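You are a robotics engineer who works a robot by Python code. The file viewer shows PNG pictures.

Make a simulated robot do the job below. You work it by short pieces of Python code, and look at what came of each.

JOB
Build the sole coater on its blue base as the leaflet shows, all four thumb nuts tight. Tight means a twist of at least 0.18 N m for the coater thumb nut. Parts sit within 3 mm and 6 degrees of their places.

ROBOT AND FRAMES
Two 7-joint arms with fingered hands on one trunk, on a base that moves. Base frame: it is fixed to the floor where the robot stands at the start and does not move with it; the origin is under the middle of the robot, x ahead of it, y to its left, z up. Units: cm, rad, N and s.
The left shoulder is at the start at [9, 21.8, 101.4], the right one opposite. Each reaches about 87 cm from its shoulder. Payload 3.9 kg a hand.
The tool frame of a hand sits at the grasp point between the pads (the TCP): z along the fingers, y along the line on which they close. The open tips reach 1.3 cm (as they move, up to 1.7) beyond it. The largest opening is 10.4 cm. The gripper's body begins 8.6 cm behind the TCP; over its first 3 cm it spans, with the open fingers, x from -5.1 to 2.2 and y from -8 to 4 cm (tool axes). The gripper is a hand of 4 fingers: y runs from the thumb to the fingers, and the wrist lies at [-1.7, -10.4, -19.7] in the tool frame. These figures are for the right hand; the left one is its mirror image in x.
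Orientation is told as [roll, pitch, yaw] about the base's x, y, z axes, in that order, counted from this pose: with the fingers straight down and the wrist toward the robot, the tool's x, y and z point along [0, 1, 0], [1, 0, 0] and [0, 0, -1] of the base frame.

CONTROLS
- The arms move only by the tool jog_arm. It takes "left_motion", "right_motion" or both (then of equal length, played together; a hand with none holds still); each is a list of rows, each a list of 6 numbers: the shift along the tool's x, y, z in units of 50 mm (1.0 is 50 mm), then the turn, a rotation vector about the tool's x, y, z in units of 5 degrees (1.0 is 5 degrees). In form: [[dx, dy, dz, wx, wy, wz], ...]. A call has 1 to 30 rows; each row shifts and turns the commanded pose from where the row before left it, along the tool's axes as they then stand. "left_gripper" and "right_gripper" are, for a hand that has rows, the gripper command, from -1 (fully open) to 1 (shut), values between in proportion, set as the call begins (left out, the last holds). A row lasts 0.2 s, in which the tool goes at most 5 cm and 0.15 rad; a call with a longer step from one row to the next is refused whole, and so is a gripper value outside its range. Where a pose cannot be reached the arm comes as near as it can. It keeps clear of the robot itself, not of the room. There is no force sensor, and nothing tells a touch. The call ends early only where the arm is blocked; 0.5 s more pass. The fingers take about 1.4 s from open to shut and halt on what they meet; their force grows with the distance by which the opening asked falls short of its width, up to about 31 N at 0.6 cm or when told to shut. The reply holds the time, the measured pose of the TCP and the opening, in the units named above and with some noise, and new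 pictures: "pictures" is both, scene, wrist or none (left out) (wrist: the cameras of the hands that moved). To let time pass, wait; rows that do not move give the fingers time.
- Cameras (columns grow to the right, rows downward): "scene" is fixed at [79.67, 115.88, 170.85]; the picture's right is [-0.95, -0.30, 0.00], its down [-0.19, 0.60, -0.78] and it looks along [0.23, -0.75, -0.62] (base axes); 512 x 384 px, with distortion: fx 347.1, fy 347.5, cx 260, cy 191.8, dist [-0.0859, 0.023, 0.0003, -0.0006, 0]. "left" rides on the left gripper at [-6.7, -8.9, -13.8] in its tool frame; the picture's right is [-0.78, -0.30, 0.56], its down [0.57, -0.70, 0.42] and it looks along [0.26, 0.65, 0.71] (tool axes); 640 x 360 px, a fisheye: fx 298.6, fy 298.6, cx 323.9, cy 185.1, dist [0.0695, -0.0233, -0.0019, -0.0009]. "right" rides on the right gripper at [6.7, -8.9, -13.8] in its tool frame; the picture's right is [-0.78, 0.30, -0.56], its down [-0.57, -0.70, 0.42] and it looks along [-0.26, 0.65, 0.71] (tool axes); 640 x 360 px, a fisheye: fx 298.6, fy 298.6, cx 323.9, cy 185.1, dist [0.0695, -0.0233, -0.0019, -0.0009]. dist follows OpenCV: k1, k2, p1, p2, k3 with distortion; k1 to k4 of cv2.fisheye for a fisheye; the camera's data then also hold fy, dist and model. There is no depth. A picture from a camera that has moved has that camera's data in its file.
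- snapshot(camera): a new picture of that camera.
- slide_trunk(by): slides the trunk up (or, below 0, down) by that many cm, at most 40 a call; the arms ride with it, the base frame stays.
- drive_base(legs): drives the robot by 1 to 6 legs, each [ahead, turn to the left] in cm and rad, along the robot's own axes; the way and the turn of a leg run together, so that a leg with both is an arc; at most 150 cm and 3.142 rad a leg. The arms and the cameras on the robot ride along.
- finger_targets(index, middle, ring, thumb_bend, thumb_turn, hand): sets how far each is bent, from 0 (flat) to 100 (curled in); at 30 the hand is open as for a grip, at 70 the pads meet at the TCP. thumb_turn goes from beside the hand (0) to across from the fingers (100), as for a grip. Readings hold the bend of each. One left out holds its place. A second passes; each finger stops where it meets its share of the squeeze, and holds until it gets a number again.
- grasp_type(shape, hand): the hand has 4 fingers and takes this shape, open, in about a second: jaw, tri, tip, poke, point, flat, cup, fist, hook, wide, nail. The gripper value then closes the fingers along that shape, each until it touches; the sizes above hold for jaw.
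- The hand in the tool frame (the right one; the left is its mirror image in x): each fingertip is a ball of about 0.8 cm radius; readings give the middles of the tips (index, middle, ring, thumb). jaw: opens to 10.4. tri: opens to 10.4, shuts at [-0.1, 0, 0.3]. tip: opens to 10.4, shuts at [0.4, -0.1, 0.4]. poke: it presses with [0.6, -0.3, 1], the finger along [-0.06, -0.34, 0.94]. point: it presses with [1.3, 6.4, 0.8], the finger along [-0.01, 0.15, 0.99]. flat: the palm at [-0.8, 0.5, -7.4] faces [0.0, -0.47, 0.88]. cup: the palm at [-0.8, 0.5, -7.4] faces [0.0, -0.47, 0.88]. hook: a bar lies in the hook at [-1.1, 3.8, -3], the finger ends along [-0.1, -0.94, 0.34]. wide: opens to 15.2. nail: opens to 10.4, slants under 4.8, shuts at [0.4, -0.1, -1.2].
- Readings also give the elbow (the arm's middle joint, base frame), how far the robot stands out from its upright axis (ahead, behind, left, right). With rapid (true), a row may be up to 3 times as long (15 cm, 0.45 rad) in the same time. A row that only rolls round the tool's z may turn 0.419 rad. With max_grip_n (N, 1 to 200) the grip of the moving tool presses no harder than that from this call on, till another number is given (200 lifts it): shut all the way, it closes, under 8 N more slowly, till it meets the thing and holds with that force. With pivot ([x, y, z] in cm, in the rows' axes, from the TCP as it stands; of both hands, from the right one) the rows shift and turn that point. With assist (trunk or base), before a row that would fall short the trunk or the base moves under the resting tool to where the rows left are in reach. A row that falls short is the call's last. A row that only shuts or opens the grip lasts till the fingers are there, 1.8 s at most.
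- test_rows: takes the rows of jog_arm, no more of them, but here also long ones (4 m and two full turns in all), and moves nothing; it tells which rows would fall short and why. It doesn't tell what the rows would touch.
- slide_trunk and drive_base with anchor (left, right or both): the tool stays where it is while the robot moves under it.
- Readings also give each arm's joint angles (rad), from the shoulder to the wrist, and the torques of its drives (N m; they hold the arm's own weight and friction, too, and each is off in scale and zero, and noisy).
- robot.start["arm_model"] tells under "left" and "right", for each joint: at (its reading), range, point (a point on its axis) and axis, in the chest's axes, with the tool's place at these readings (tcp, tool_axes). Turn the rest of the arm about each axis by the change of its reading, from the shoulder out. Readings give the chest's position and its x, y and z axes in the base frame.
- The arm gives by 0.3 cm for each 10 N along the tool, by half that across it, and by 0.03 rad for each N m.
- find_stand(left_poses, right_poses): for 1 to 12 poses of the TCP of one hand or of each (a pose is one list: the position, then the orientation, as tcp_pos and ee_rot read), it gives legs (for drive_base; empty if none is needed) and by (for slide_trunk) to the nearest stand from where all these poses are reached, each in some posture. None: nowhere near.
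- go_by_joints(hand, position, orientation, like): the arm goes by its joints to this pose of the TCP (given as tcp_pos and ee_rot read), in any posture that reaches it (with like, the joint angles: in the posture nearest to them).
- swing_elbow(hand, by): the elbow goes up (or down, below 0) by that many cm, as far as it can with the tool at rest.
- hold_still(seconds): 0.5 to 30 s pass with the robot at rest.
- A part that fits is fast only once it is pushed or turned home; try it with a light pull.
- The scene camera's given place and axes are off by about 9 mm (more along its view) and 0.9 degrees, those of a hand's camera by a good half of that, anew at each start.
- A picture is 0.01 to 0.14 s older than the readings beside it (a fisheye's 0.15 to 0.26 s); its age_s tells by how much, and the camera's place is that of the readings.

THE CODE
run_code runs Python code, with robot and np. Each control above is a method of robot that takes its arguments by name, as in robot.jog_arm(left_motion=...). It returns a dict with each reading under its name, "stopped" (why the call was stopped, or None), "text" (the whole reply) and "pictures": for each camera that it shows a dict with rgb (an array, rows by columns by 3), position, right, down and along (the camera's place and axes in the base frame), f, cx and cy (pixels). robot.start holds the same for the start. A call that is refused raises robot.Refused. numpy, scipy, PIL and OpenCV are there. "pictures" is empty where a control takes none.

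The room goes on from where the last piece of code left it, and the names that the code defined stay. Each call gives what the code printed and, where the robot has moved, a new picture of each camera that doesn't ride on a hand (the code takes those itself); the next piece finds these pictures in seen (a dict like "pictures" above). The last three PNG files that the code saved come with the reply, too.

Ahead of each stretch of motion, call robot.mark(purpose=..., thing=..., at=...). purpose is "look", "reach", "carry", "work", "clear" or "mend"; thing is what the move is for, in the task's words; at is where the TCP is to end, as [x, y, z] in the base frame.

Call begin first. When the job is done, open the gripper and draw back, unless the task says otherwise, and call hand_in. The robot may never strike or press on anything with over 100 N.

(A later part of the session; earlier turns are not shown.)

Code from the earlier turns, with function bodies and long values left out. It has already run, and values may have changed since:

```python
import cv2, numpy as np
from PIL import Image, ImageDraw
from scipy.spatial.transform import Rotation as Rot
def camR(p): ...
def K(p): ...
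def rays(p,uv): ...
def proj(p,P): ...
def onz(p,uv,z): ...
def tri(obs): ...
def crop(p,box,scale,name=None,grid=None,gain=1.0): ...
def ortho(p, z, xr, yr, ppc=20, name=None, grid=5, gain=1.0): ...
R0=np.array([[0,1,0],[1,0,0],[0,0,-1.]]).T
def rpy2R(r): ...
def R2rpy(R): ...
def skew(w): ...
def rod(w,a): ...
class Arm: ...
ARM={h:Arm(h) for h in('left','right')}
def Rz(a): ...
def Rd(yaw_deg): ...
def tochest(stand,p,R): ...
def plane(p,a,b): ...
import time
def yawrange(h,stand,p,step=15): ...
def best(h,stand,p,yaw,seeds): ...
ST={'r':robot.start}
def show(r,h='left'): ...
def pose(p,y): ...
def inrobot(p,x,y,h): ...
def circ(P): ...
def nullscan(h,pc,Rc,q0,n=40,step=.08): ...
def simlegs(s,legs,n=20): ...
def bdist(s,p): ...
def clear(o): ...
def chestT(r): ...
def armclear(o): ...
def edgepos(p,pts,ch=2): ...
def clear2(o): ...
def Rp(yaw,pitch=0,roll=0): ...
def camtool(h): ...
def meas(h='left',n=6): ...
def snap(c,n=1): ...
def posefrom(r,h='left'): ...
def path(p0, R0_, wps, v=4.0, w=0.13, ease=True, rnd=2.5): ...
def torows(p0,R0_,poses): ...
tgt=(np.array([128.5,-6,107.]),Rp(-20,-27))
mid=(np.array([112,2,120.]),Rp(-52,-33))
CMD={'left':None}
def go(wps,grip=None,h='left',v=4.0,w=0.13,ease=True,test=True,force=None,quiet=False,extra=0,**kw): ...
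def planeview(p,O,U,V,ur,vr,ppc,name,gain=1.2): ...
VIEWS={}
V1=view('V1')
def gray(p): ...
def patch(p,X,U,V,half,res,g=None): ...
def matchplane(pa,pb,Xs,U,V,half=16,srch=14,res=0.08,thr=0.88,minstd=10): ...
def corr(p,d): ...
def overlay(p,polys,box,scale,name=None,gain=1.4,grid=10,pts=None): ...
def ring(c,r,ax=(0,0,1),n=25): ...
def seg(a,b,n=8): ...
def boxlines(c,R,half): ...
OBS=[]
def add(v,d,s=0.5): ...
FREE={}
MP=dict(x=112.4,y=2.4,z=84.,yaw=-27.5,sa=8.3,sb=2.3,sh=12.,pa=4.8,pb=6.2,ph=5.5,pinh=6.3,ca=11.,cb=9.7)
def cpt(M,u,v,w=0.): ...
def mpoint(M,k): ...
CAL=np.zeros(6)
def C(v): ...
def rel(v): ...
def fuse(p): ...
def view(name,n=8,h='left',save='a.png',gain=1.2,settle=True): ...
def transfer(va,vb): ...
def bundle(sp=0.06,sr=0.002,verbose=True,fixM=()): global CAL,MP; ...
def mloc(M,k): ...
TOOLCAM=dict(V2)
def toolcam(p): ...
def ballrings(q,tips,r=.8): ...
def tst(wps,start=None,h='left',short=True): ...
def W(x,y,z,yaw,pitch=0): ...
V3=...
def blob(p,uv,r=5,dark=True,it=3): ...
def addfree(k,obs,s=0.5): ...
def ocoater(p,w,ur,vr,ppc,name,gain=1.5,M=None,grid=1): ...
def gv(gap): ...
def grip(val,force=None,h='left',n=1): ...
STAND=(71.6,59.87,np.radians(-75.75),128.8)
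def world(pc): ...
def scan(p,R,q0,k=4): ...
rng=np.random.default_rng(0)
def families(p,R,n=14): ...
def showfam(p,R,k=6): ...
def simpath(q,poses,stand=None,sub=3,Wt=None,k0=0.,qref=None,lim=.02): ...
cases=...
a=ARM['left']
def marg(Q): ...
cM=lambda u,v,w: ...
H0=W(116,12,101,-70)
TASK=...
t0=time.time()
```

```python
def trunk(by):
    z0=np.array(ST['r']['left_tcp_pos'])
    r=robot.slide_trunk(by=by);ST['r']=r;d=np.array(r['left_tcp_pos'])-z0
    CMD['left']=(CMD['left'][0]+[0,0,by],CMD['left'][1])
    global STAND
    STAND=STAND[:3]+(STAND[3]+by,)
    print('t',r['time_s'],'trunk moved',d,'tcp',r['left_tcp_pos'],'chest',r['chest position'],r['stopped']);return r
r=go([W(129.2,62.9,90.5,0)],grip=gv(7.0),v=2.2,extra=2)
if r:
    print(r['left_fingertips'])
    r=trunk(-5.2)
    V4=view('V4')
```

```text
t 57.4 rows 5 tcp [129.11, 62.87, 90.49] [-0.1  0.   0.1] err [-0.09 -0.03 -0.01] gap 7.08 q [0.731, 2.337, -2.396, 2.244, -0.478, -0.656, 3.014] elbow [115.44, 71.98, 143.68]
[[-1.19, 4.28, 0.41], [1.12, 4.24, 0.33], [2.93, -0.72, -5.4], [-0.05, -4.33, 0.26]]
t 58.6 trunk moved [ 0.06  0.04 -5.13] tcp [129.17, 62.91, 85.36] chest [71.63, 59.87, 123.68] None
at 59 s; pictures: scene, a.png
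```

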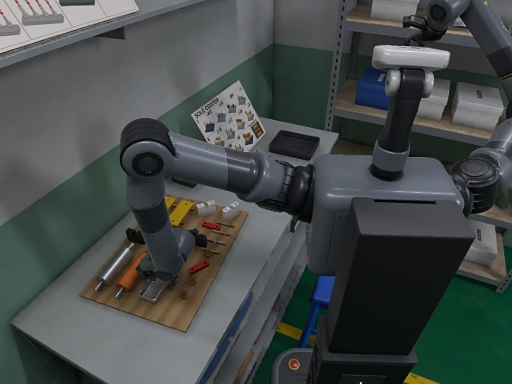

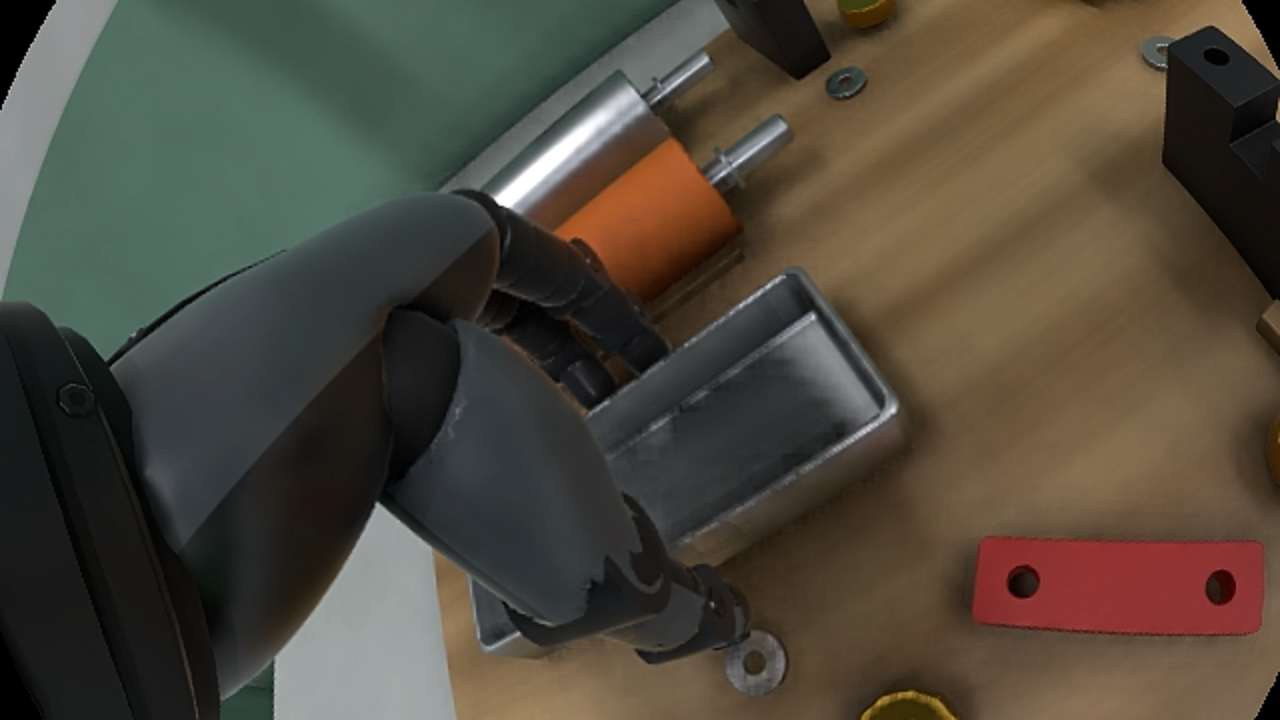

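```python
addfree('capAa',{'V3':blob(V3,(514,333),8),'V4':blob(V4,(511.5,290.5),12)},.5)
addfree('capAb',{'V3':blob(V3,(577.7,337),8),'V4':blob(V4,(610,293.3),12)},.5)
addfree('bk2a',{'V3':blob(V3,(604,149.8),7),'V4':blob(V4,(608,28),8)},.5)
OBS.append(('V4','wshA',np.array([422.7,41.2]),.6))
crop(V1,(150,270,310,360),8,'a.png',10,1.5)
crop(V4,(340,0,640,360),3.6,'b.png',10,1.5)
for k in('pl1a','nutA','bk1a','bk1b','wshA'): print(k,proj(C('V1'),FREE[k]))
```

```text
capAa [121.559  55.543  84.51 ] [0.04, 0.04]
capAb [118.807  51.822  84.101] [0.03, 0.03]
bk2a [127.452  43.54   87.702] [0.03, 0.03]
pl1a [214.347 302.777]
nutA [196.047 334.295]
bk1a [171.843 320.415]
bk1b [173.433 338.027]
wshA [194.537 356.232]
at 59 s; pictures: a.png, b.png
```

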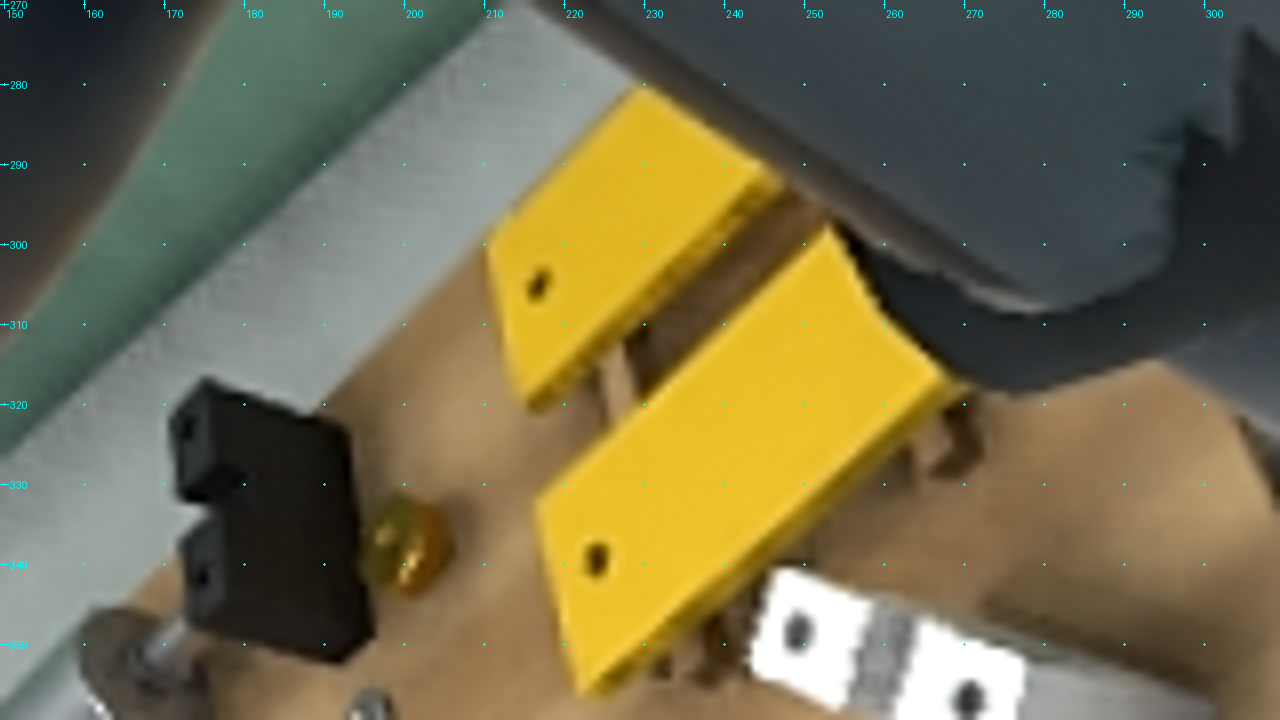

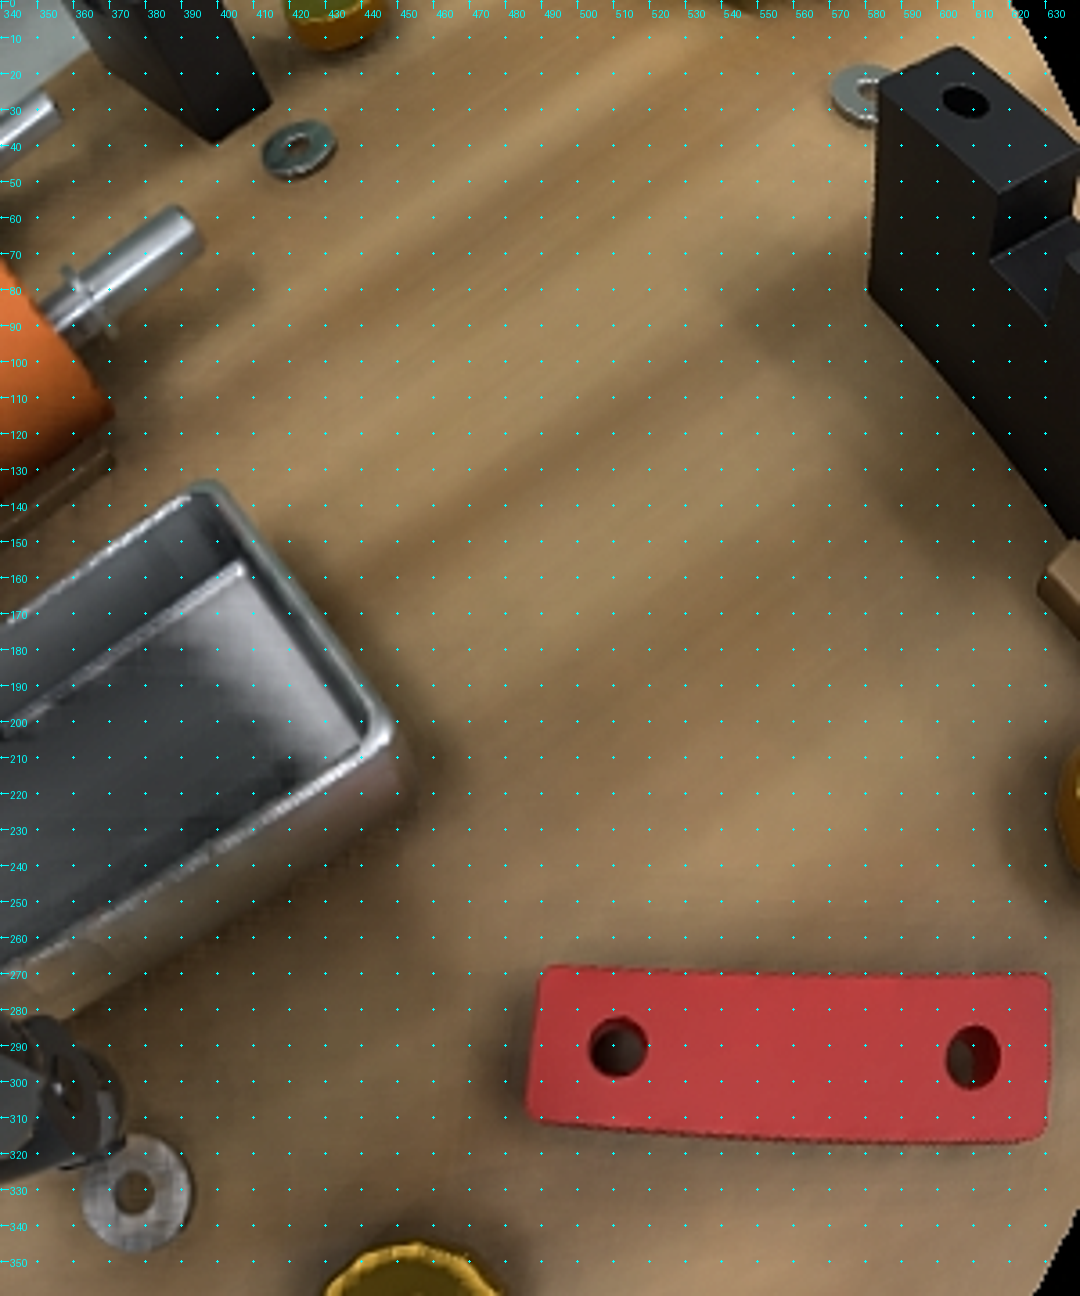

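```python
def blobc(p,uv,r=5,ch=0,dark=True):
    q={'rgb':np.repeat(p['rgb'][...,ch:ch+1],3,2)};return blob(q,uv,r,dark)
def delkey(k): OBS[:]=[o for o in OBS if o[1]!=k];FREE.pop(k,None)
def ob(v,k,uv,s=.4): OBS.append((v,k,np.array(uv,float),s))
def hole(p,uv,r,ch=0,frac=.5):
    # centroid of the region darker than halfway to its surround
    g=p['rgb'][...,ch].astype(np.float32);u,v=uv
    for _ in range(3):
        xs,ys=np.meshgrid(np.arange(-r,r+.01,.25),np.arange(-r,r+.01,.25));rr=np.hypot(xs,ys)
        a_=cv2.remap(g,(xs+u).astype(np.float32),(ys+v).astype(np.float32),cv2.INTER_CUBIC)
        rim=np.median(a_[(rr<=r)&(rr>r*.85)]);m0=(a_<rim-.3*(rim-a_[rr<r*.6].min()))&(rr<=r);ins=np.percentile(a_[m0],65)
        m=((a_<rim-frac*(rim-ins))&(rr<=r)).astype(np.uint8)
        cs,_=cv2.findContours(m,cv2.RETR_EXTERNAL,cv2.CHAIN_APPROX_NONE);c_=cv2.convexHull(max(cs,key=cv2.contourArea));mm=cv2.moments(c_)
        u+=mm['m10']/mm['m00']*.25-r;v+=mm['m01']/mm['m00']*.25-r
    return np.array([u,v])
for k in('capAa','capAb'): delkey(k)
addfree('capAa',{'V3':hole(V3,(514,333),8),'V4':hole(V4,(511.5,290.5),12)},.3)
addfree('capAb',{'V3':hole(V3,(577.7,337),8),'V4':hole(V4,(610,293.3),12)},.3)
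ob('V1','pl1a',hole(V1,(216.8,305),4));ob('V1','bk1a',(172.6,323.5),.6);ob('V1','bk1b',(174.6,341.3),.6)
addfree('pl2a',{'V3':hole(V3,(551.3,61.2),7),'V1':hole(V1,(224,339.3),4)},.3)
addfree('pl1b',{'V2c':hole(VIEWS['V2c'],(238,355),4),'V3':(0,0)},.3) if False else None
det=bundle()
print({k:FREE[k].round(2) for k in FREE if not k.startswith('lf')})
```

```text
capAa [121.562  55.537  84.455] [0.04, 0.04]
capAb [118.81   51.823  84.086] [0.03, 0.03]
pl2a [137.455  38.28   84.866] [0.36, 0.36]
CAL [-0.405  0.463  0.081] [-0.259  0.376  0.162] sd [0.209 0.187 0.19 ] [0.156 0.152 0.125] cam in tool [ -6.165  -9.125 -13.447]
{'x': (112.38, 0.19), 'y': (2.77, 0.16), 'z': (83.34, 0.46), 'yaw': (-27.9, 0.18), 'sa': (8.83, 0.09), 'sb': (2.33, 0.03), 'sh': (11.89, 0.13), 'pa': (5.09, 0.05), 'pb': (6.69, 0.06), 'ph': (5.57, 0.08), 'pinh': (6.67, 0.09), 'ca': (11.55, 0.11), 'cb': (9.99, 0.1)}
L6 7 rms 0.34 max 1.16 tcp shift [0.107 0.028 0.091] [ 0.1   -0.01   0.015]
L9 52 rms 0.06 max 0.16 tcp shift [-0.225  0.053  0.162] [0.19  0.272 0.435]
V1 78 rms 0.15 max 0.69 tcp shift [ 0.094 -0.106  0.111] [ 0.157  0.101 -0.303]
V2c 74 rms 0.20 max 0.97 tcp shift [ 0.036  0.012 -0.009] [-0.047  0.007 -0.015]
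V3 11 rms 0.21 max 0.79 tcp shift [-0.008  0.006 -0.009] [ 0.01  -0.012 -0.012]
V4 4 rms 0.13 max 0.31 tcp shift [-0.036 -0.011 -0.032] [-0.023  0.004  0.036]
{'pl1a': array([145.52,  38.2 ,  84.77]), 'nutA': array([143.05,  45.92,  84.49]), 'wshA': array([140.24,  49.45,  83.15]), 'bk1a': array([147.99,  49.63,  87.51]), 'bk1b': array([143.55,  49.65,  87.48]), 'trFR': array([131.78,  56.13,  85.4 ]), 'trNL': array([126.55,  70.61,  85.17]), 'bk2a': array([127.27,  43.88,  87.51]), 'capAa': array([121.49,  55.95,  84.18]), 'capAb': array([118.72,  52.32,  84.17]), 'pl2a': array([137.65,  38.39,  84.72])}
at 59 s; pictures: none, as the robot has not moved
```

```python
r=trunk(-0.6)
r=grip(1,18)
V5=view('V5',settle=False,save='b.png')
robot.mark(purpose='carry',thing='tray',at=list(np.round(cM(0,0,1.8),1)))
r=trunk(8)
print(r['left_finger_gap'],r['left_fingertips'])
V6=view('V6')
```

```text
t 59.8 trunk moved [ 0.02  0.05 -0.79] tcp [129.21, 62.95, 84.54] chest [71.71, 59.9, 122.99] None
t 61.9 gap 5.2 tips [[-1.04, 3.59, 0.43], [1.1, 3.58, 0.37], [2.99, -0.73, -5.93], [-0.01, -3.37, 0.28]] bend [48.0, 48.0, 98.0, 52.0, 100.0] tcp [129.2, 62.95, 84.5] None
t 63.4 trunk moved [-0.15  0.1   8.02] tcp [129.05, 63.05, 92.52] chest [71.73, 59.96, 131.01] None
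5.2 [[-1.04, 3.59, 0.43], [1.1, 3.58, 0.37], [2.95, -0.48, -6.44], [-0.01, -3.37, 0.28]]
at 64 s; pictures: scene, b.png, a.png
```

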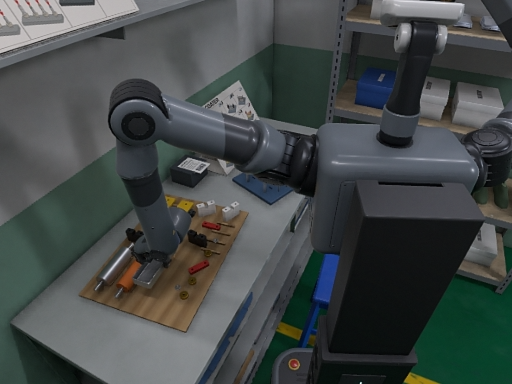

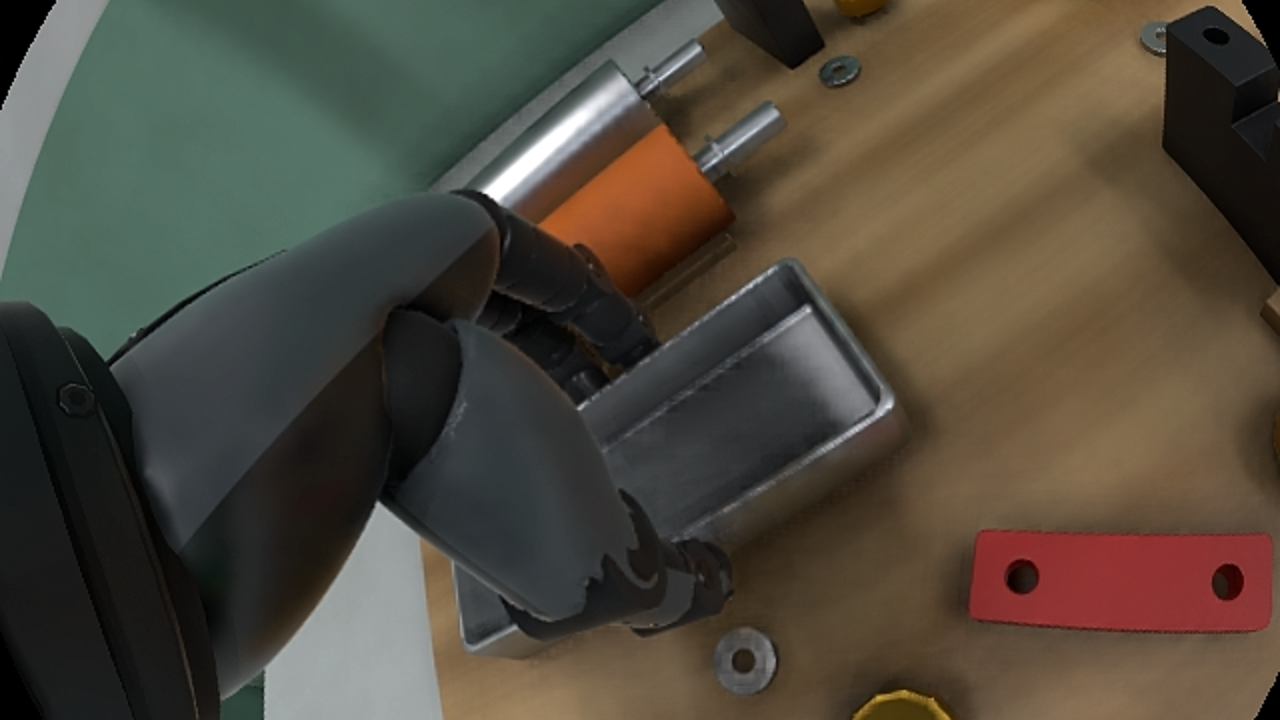

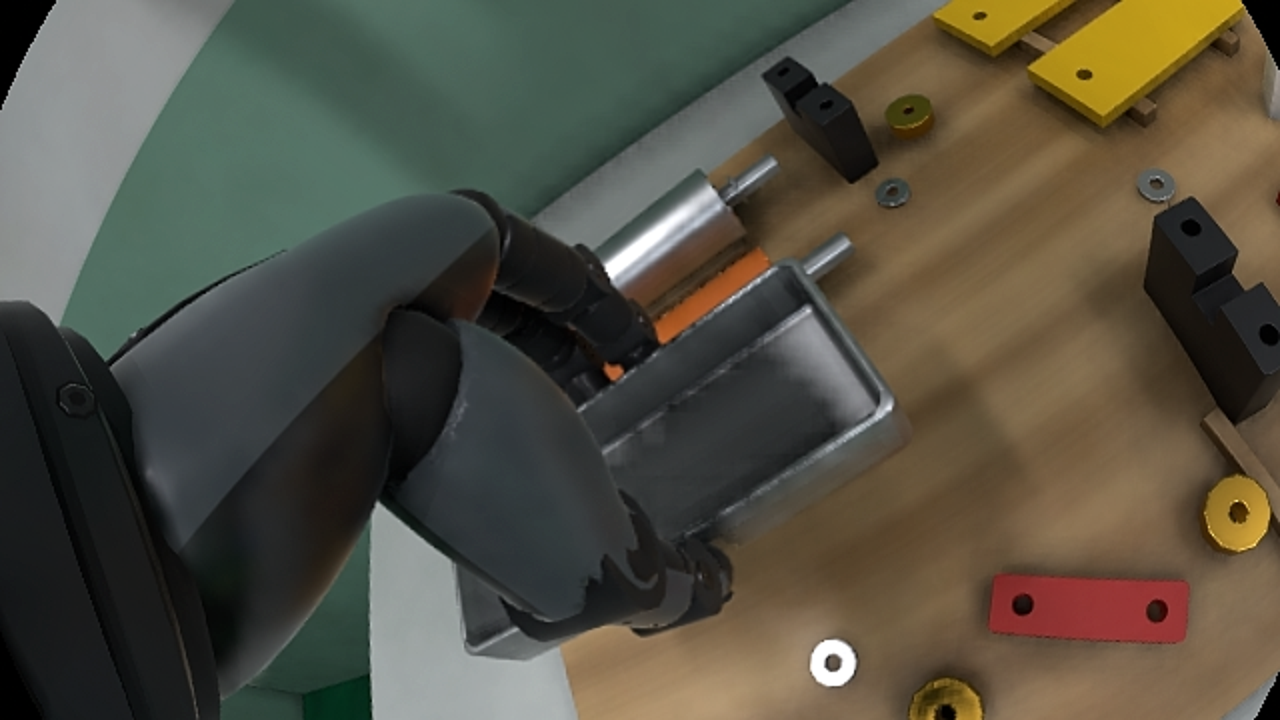

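```python
def hcam(p):
    # camera in the hand frame H: x = tool y (toward the fingers), y = tool x, z up, origin TCP
    q=corr(TOOLCAM,CAL);q['rgb']=p['rgb'];q['position']=R0@q['position']
    for k in('right','down','along'): q[k]=R0@q[k]
    return q
ortho(hcam(V6),-0.8,(-5,5),(-9,9),70,'a.png',1,1.5)
# path simulation to the base
q_=np.array(ST['r']['left_joint angles'])
for nm,w_ in {'a':[W(131,36,98,-32),(cM(0,0,17),Rp(-117))],'b':[W(132,45,95,-15),W(125,25,101,-60),(cM(0,0,17),Rp(-117))]}.items():
    w_=w_+[(cM(0,0,2),Rp(-117))]
    Q,E=simpath(q_,path(*CMD['left'],w_));print(nm,marg(Q),E.max().round(2),Q[-1].round(2),world(a.fk(Q[-1])[2][3]),tst(w_))
```

```text
a (np.float64(0.040754419668583175), np.int64(7)) 0.0 [ 1.04  0.96 -1.52  1.27  1.8  -0.39 -0.41] [118.072  40.604 124.632] ok
b (np.float64(0.04113981629941277), np.int64(7)) 0.0 [ 1.02  0.96 -1.5   1.27  1.78 -0.4  -0.41] [118.109  40.772 124.385] ok
at 64 s; pictures: scene, a.png
```

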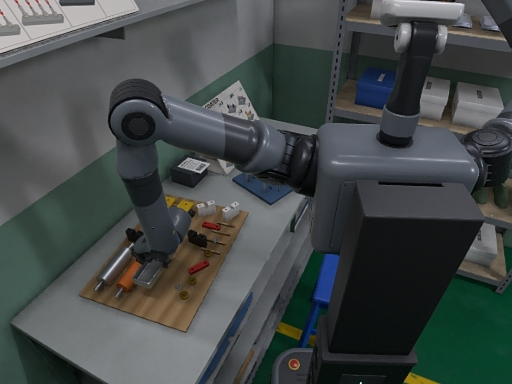

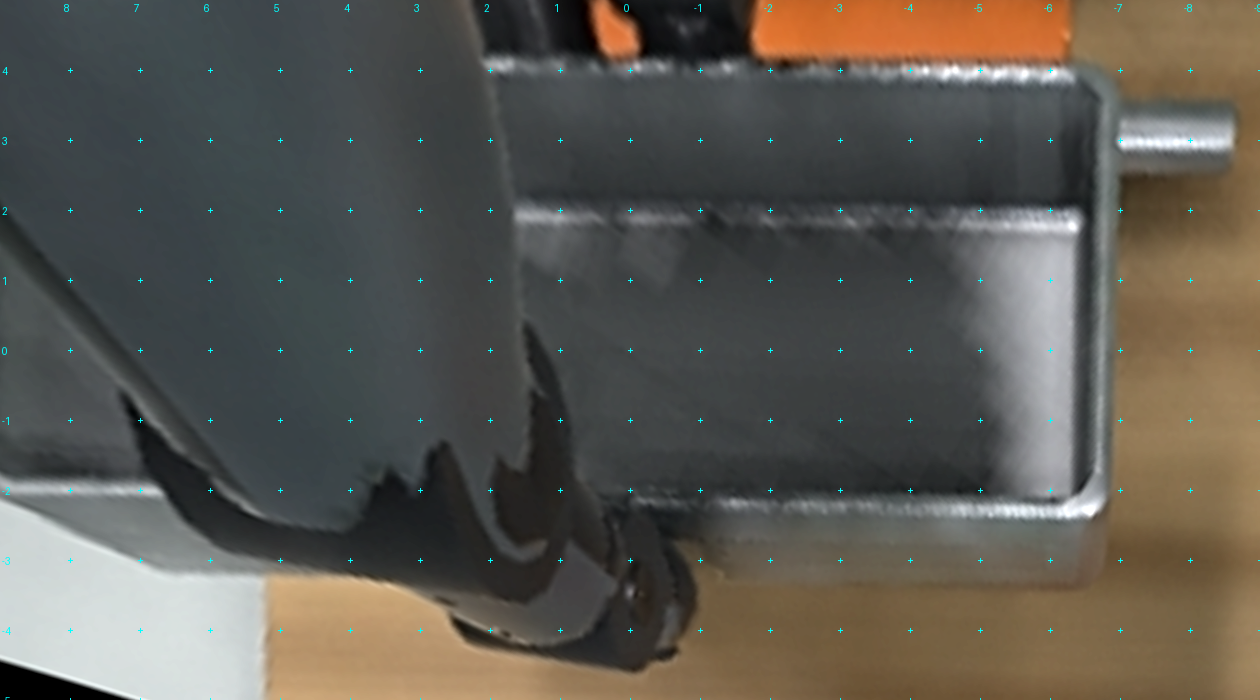

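```python
ortho(hcam(V6),0.83,(-5,5),(-9,9),70,'b.png',1,1.5)
r=go([W(131,38,97.5,-30),W(122,18,101,-80),(cM(0,0,17),Rp(-117.8))])
V7=view('V7')
```

```text
t 68.5 rows 20 tcp [112.34, 2.81, 100.42] [   0.    -0.3 -117.6] err [-0.04  0.04  0.08] gap 5.17 q [1.225, 1.232, -1.47, 1.597, 1.744, -0.578, -0.213] elbow [121.31, 44.38, 132.31]
at 69 s; pictures: scene, b.png, a.png
```

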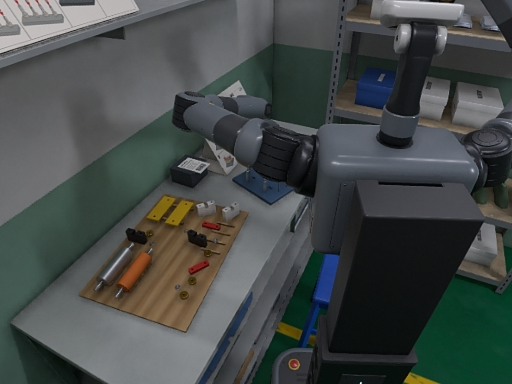

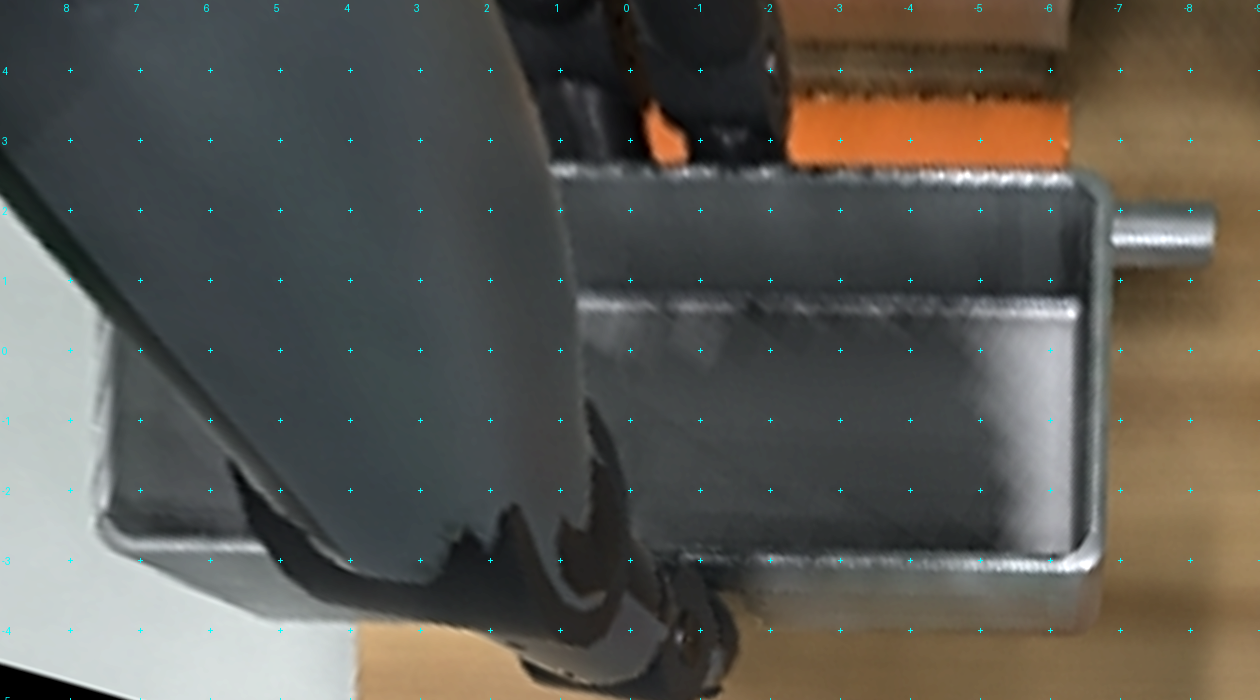

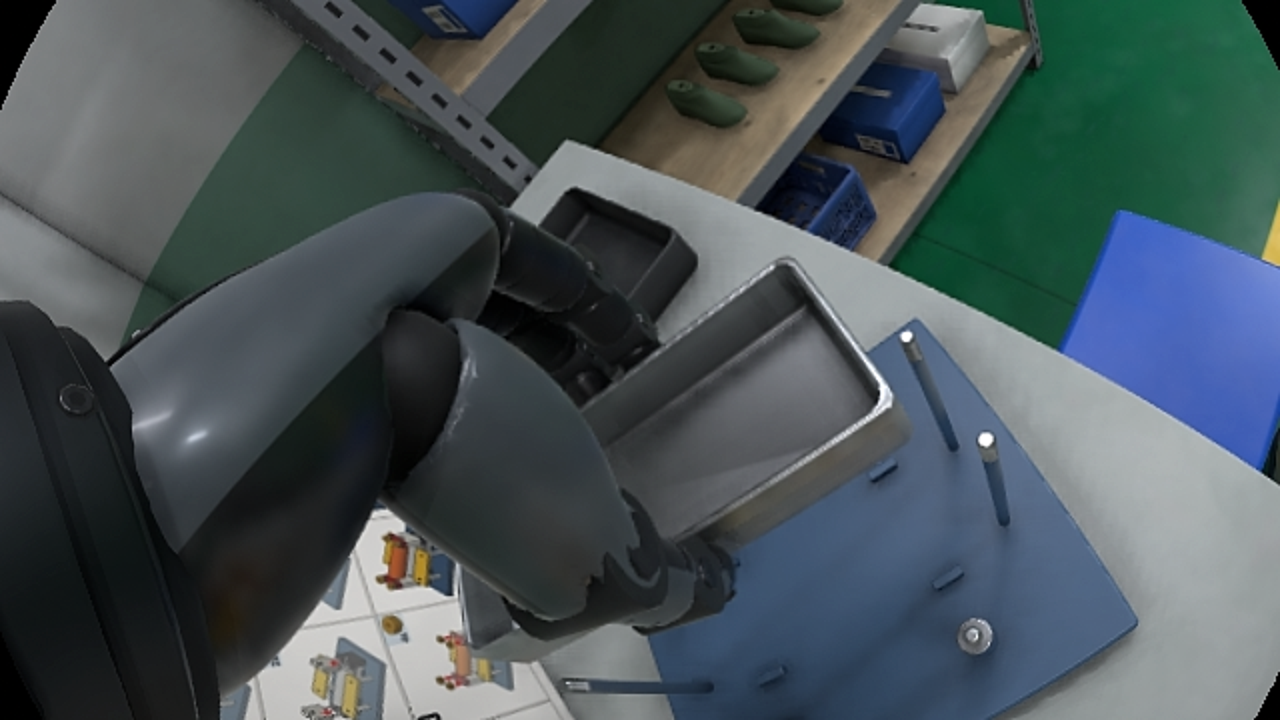

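```python
def tiles(p,items,half=16,scale=10,cols=4,name='a.png',gain=1.4):
    ims=[]
    for lab,P in items:
        u,v=proj(p,np.array(P)) if len(P)==3 else P
        if not(0<=u<640 and 0<=v<360): continue
        x0,y0=int(round(u))-half,int(round(v))-half
        im=crop(p,(x0,y0,x0+2*half,y0+2*half),scale,None,5,gain);d=ImageDraw.Draw(im)
        X,Y=(u-x0+.5)*scale,(v-y0+.5)*scale
        for dx,dy in((1,0),(-1,0),(0,1),(0,-1)): d.line([(X+dx*4,Y+dy*4),(X+dx*12,Y+dy*12)],fill=(255,0,255))
        d.text((20,2*half*scale-14),'%s (%.1f,%.1f)'%(lab,u,v),fill=(255,255,0));ims.append(im)
    s=2*half*scale;Wd=Image.new('RGB',(cols*s,-(-len(ims)//cols)*s))
    for i,im in enumerate(ims): Wd.paste(im,((i%cols)*s,(i//cols)*s))
    Wd.save(name)
def mt(v,keys,**kw): tiles(C(v),[(str(k),mpoint(MP,k) if isinstance(k,tuple) else FREE[k]) for k in keys],**kw)
mt('V7',[('tip',-1,-1),('sfoot',-1,-1),('tip',-1,1),('sfoot',-1,1),('sh',-1,1),('pin',-1,1),('cor',-1,-1),('cor',-1,1),('tip',1,1),('sfoot',1,1)])
```

```text
at 69 s; pictures: a.png
```

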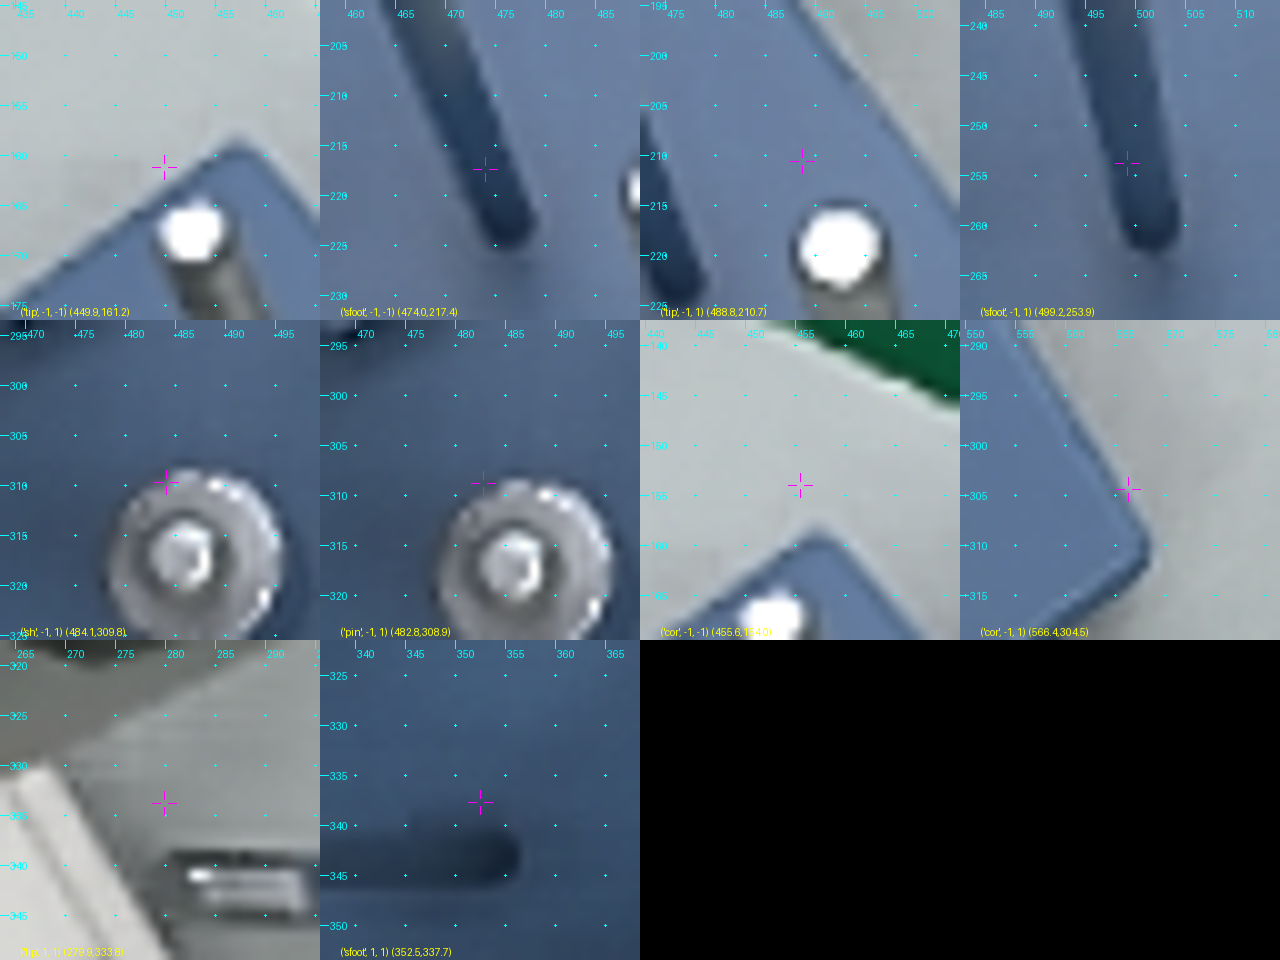

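```python
add('V7',{('tip',-1,-1):(452.7,167.6),('sfoot',-1,-1):(476.1,222.6),('tip',-1,1):(492.4,218.9),('sfoot',-1,1):(501.4,259.6),('sh',-1,1):(487.0,317.3),('pin',-1,1):(485.6,317.0),('cor',-1,-1):(457.4,158.3),('cor',-1,1):(568.3,310.6),('tip',1,1):(282.3,342.0),('sfoot',1,1):(353.5,343.4)},.4)
# V6 with the board features
for k,r_ in(('pl1a',5),('pl2a',6),('bk2a',8),('capAa',9),('capAb',9)):
    uv=hole(V6,proj(C('V6'),FREE[k]),r_);print(k,uv-proj(C('V6'),FREE[k]));ob('V6',k,uv,.3)
det=bundle()
print({k:FREE[k].round(2) for k in FREE if not k.startswith('lf')})
ortho(hcam(V7),0.83,(-5,5),(-9,9),70,'b.png',1,1.5)
```

```text
pl1a [-1.103 -0.226]
pl2a [-1.013 -0.439]
bk2a [-1.135 -0.404]
capAa [-1.325  0.137]
capAb [-1.135  0.117]
CAL [-0.776  0.326  0.358] [-0.274  0.323  0.152] sd [0.136 0.135 0.156] [0.135 0.124 0.112] cam in tool [ -5.883  -8.74  -13.513]
{'x': (112.8, 0.09), 'y': (2.9, 0.09), 'z': (83.93, 0.34), 'yaw': (-27.8, 0.16), 'sa': (8.69, 0.06), 'sb': (2.3, 0.02), 'sh': (11.69, 0.09), 'pa': (5.01, 0.03), 'pb': (6.59, 0.04), 'ph': (5.47, 0.06), 'pinh': (6.55, 0.07), 'ca': (11.35, 0.08), 'cb': (9.83, 0.07)}
L6 7 rms 0.34 max 1.14 tcp shift [0.114 0.071 0.034] [ 0.003 -0.073  0.176]
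L9 52 rms 0.06 max 0.16 tcp shift [-0.198  0.176  0.032] [0.096 0.216 0.459]
V1 78 rms 0.15 max 0.71 tcp shift [ 0.136 -0.193  0.057] [ 0.105  0.053 -0.344]
V2c 74 rms 0.21 max 0.93 tcp shift [ 0.048  0.046 -0.028] [-0.089 -0.003 -0.053]
V3 11 rms 0.20 max 0.78 tcp shift [0.009 0.027 0.019] [ 0.022 -0.01  -0.039]
V4 4 rms 0.11 max 0.24 tcp shift [-0.023  0.016 -0.029] [-0.021  0.001  0.026]
V6 5 rms 0.04 max 0.07 tcp shift [-0.023 -0.06  -0.022] [-0.005  0.017  0.027]
V7 10 rms 0.34 max 1.33 tcp shift [-0.029 -0.029  0.043] [0.055 0.028 0.022]
{'pl1a': array([146.05,  38.47,  84.78]), 'nutA': array([143.54,  46.22,  84.52]), 'wshA': array([140.71,  49.76,  83.18]), 'bk1a': array([148.5 ,  49.94,  87.55]), 'bk1b': array([144.04,  49.96,  87.52]), 'trFR': array([132.2 ,  56.45,  85.49]), 'trNL': array([126.96,  70.94,  85.26]), 'bk2a': array([127.72,  44.14,  87.52]), 'capAa': array([121.9 ,  56.26,  84.16]), 'capAb': array([119.12,  52.61,  84.16]), 'pl2a': array([138.14,  38.64,  84.73])}
at 69 s; pictures: b.png
```

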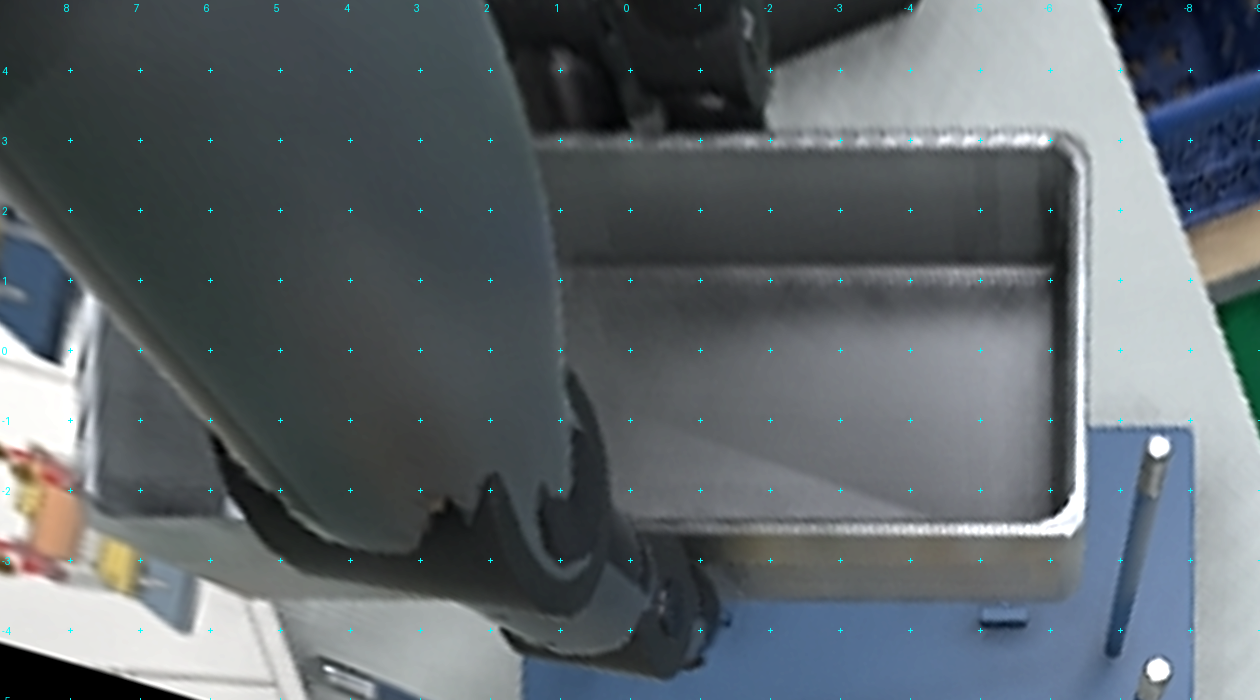

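```python
def placeT(u,v,w,yawrel,off):
    # TCP pose that puts the in-hand point off (H frame) at the coater point u,v,w
    y=MP['yaw']+yawrel;return (cM(u,v,w)-Rz(np.radians(y))@np.array(off,float),Rp(y))
off=(0.22,0.65,-1.57)
r=go([placeT(0,0,12.5,-89.4,off),placeT(0,0,1.3,-89.4,off)],v=3)
V8=view('V8',save='b.png')
mt('V8',[('tip',-1,-1),('sfoot',-1,-1),('tip',-1,1),('sfoot',-1,1),('sh',-1,1),('pin',-1,1),('pfoot',-1,1),('cor',-1,-1),('cor',-1,1),('sh',-1,-1),('pin',-1,-1),('sh',1,1)])
```

```text
t 70.6 rows 6 tcp [112.37, 3.33, 86.61] [  -0.1   -0.2 -117.2] err [ 0.05 -0.06 -0.19] gap 5.18 q [1.016, 1.005, -1.482, 1.342, 1.724, -0.405, -0.351] elbow [118.74, 41.56, 125.42]
at 71 s; pictures: scene, b.png, a.png
```

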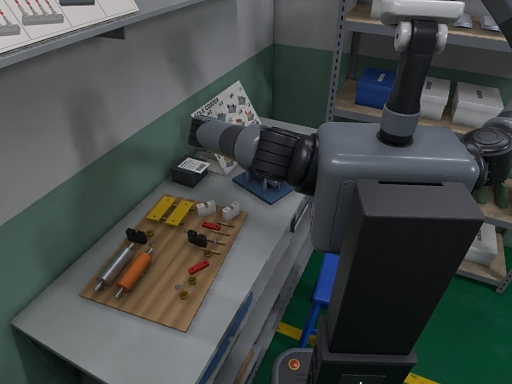

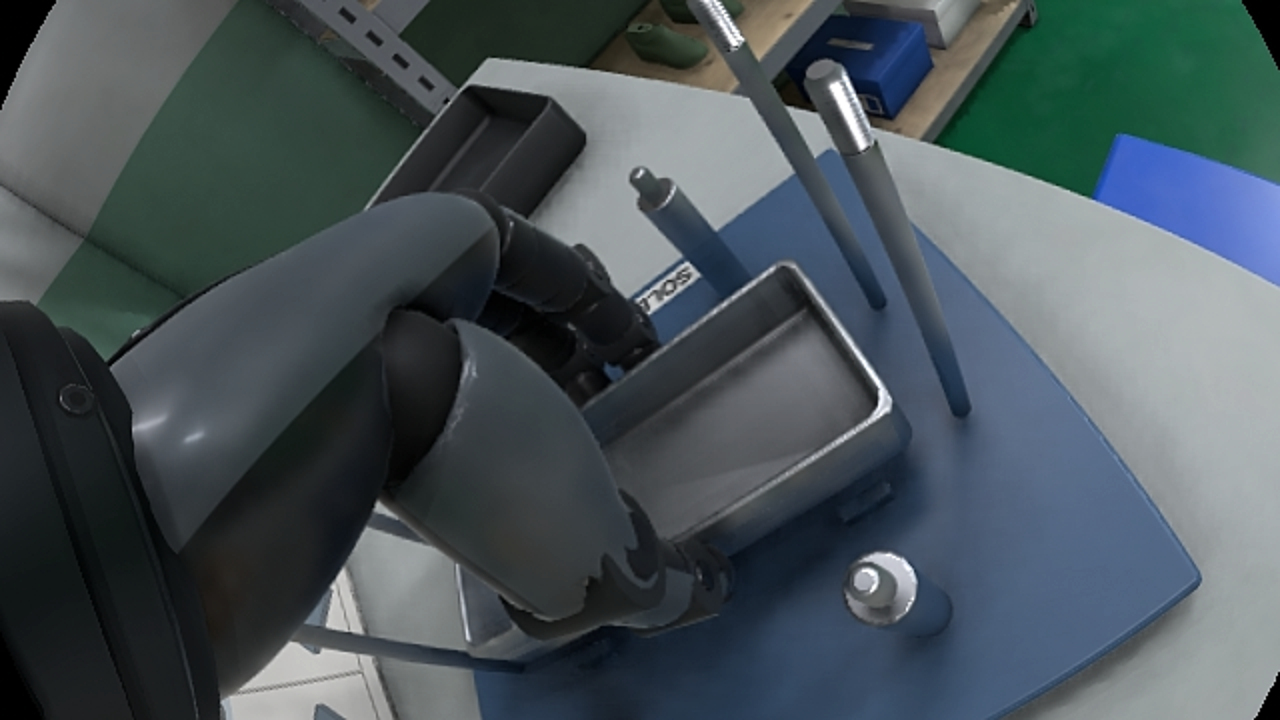

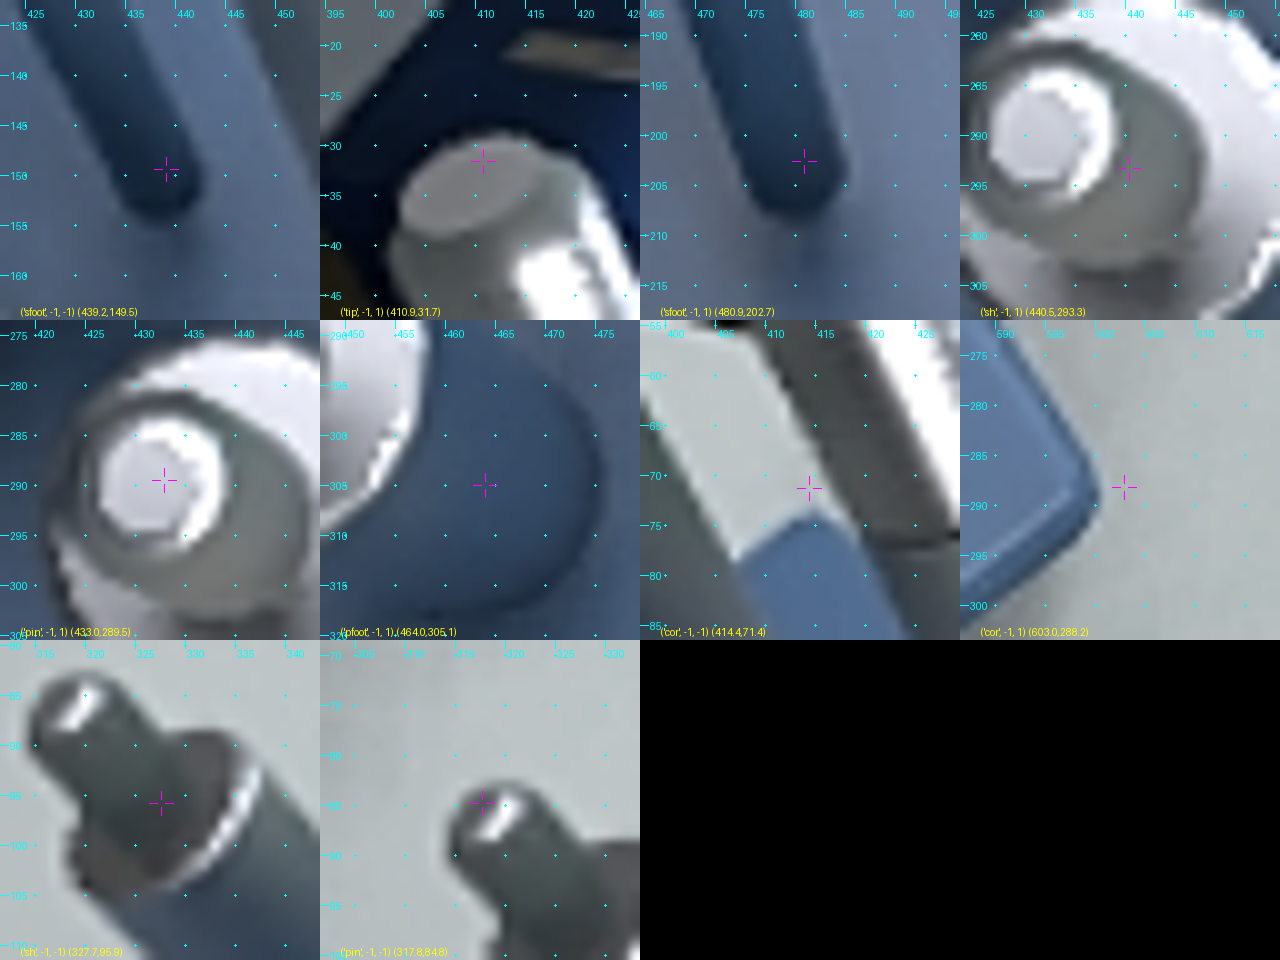

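```python
add('V8',{('sfoot',-1,-1):(438.4,150.7),('tip',-1,1):(409.8,33.9),('sfoot',-1,1):(480.0,203.5),('pin',-1,1):(431.1,290.1),('sh',-1,1):(440,294),('pfoot',-1,1):(462.7,305),('sh',-1,-1):(327.7,96.3),('pin',-1,-1):(318.0,85.7)},.5)
add('V8',{('cor',-1,-1):(414.8,72.5),('cor',-1,1):(600.3,288.5)},1.)
det=bundle()
def toolpose(v):
    # tool pose implied by the fitted camera pose of view v
    p=C(v);q=corr(TOOLCAM,CAL);R=camR(p)@camR(q).T;return p['position']-R@q['position'],R
t,R=toolpose('V8');print(t,np.degrees(R2rpy(R)),CMD['left'][0],ST['r']['left_tcp_pos'])
wr=t[2]+0.88-MP['z'];print('rim w',wr)
ocoater(C('V8'),wr,(-9,9),(-6,6),70,'a.png',1.5)
```

```text
CAL [-0.753  0.311  0.362] [-0.3    0.34   0.144] sd [0.129 0.124 0.153] [0.126 0.108 0.109] cam in tool [ -5.908  -8.733 -13.504]
{'x': (112.79, 0.08), 'y': (2.86, 0.07), 'z': (83.82, 0.26), 'yaw': (-27.82, 0.16), 'sa': (8.71, 0.04), 'sb': (2.3, 0.01), 'sh': (11.75, 0.06), 'pa': (5.03, 0.02), 'pb': (6.61, 0.03), 'ph': (5.48, 0.05), 'pinh': (6.58, 0.05), 'ca': (11.37, 0.05), 'cb': (9.84, 0.04)}
L6 7 rms 0.33 max 1.13 tcp shift [0.113 0.072 0.031] [-0.003 -0.076  0.183]
L9 52 rms 0.06 max 0.16 tcp shift [-0.197  0.133  0.015] [0.123 0.221 0.479]
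V1 78 rms 0.15 max 0.73 tcp shift [ 0.131 -0.209  0.057] [ 0.116  0.053 -0.308]
V2c 74 rms 0.21 max 0.99 tcp shift [ 0.059  0.053 -0.027] [-0.081 -0.008 -0.027]
V3 11 rms 0.20 max 0.77 tcp shift [0.009 0.027 0.019] [ 0.024 -0.011 -0.036]
V4 4 rms 0.11 max 0.24 tcp shift [-0.026  0.015 -0.03 ] [-0.02   0.002  0.028]
V6 5 rms 0.04 max 0.07 tcp shift [-0.023 -0.06  -0.023] [-0.005  0.018  0.03 ]
V7 10 rms 0.36 max 1.44 tcp shift [-0.019 -0.058  0.032] [0.062 0.02  0.044]
V8 10 rms 0.37 max 0.86 tcp shift [-0.018  0.03   0.013] [-0.024  0.014 -0.065]
[112.335   3.38   86.711] [  -0.042   -0.175 -117.108] [112.319   3.39   86.795] [112.38, 3.35, 86.62]
rim w 3.7715342727483403
at 71 s; pictures: a.png
```

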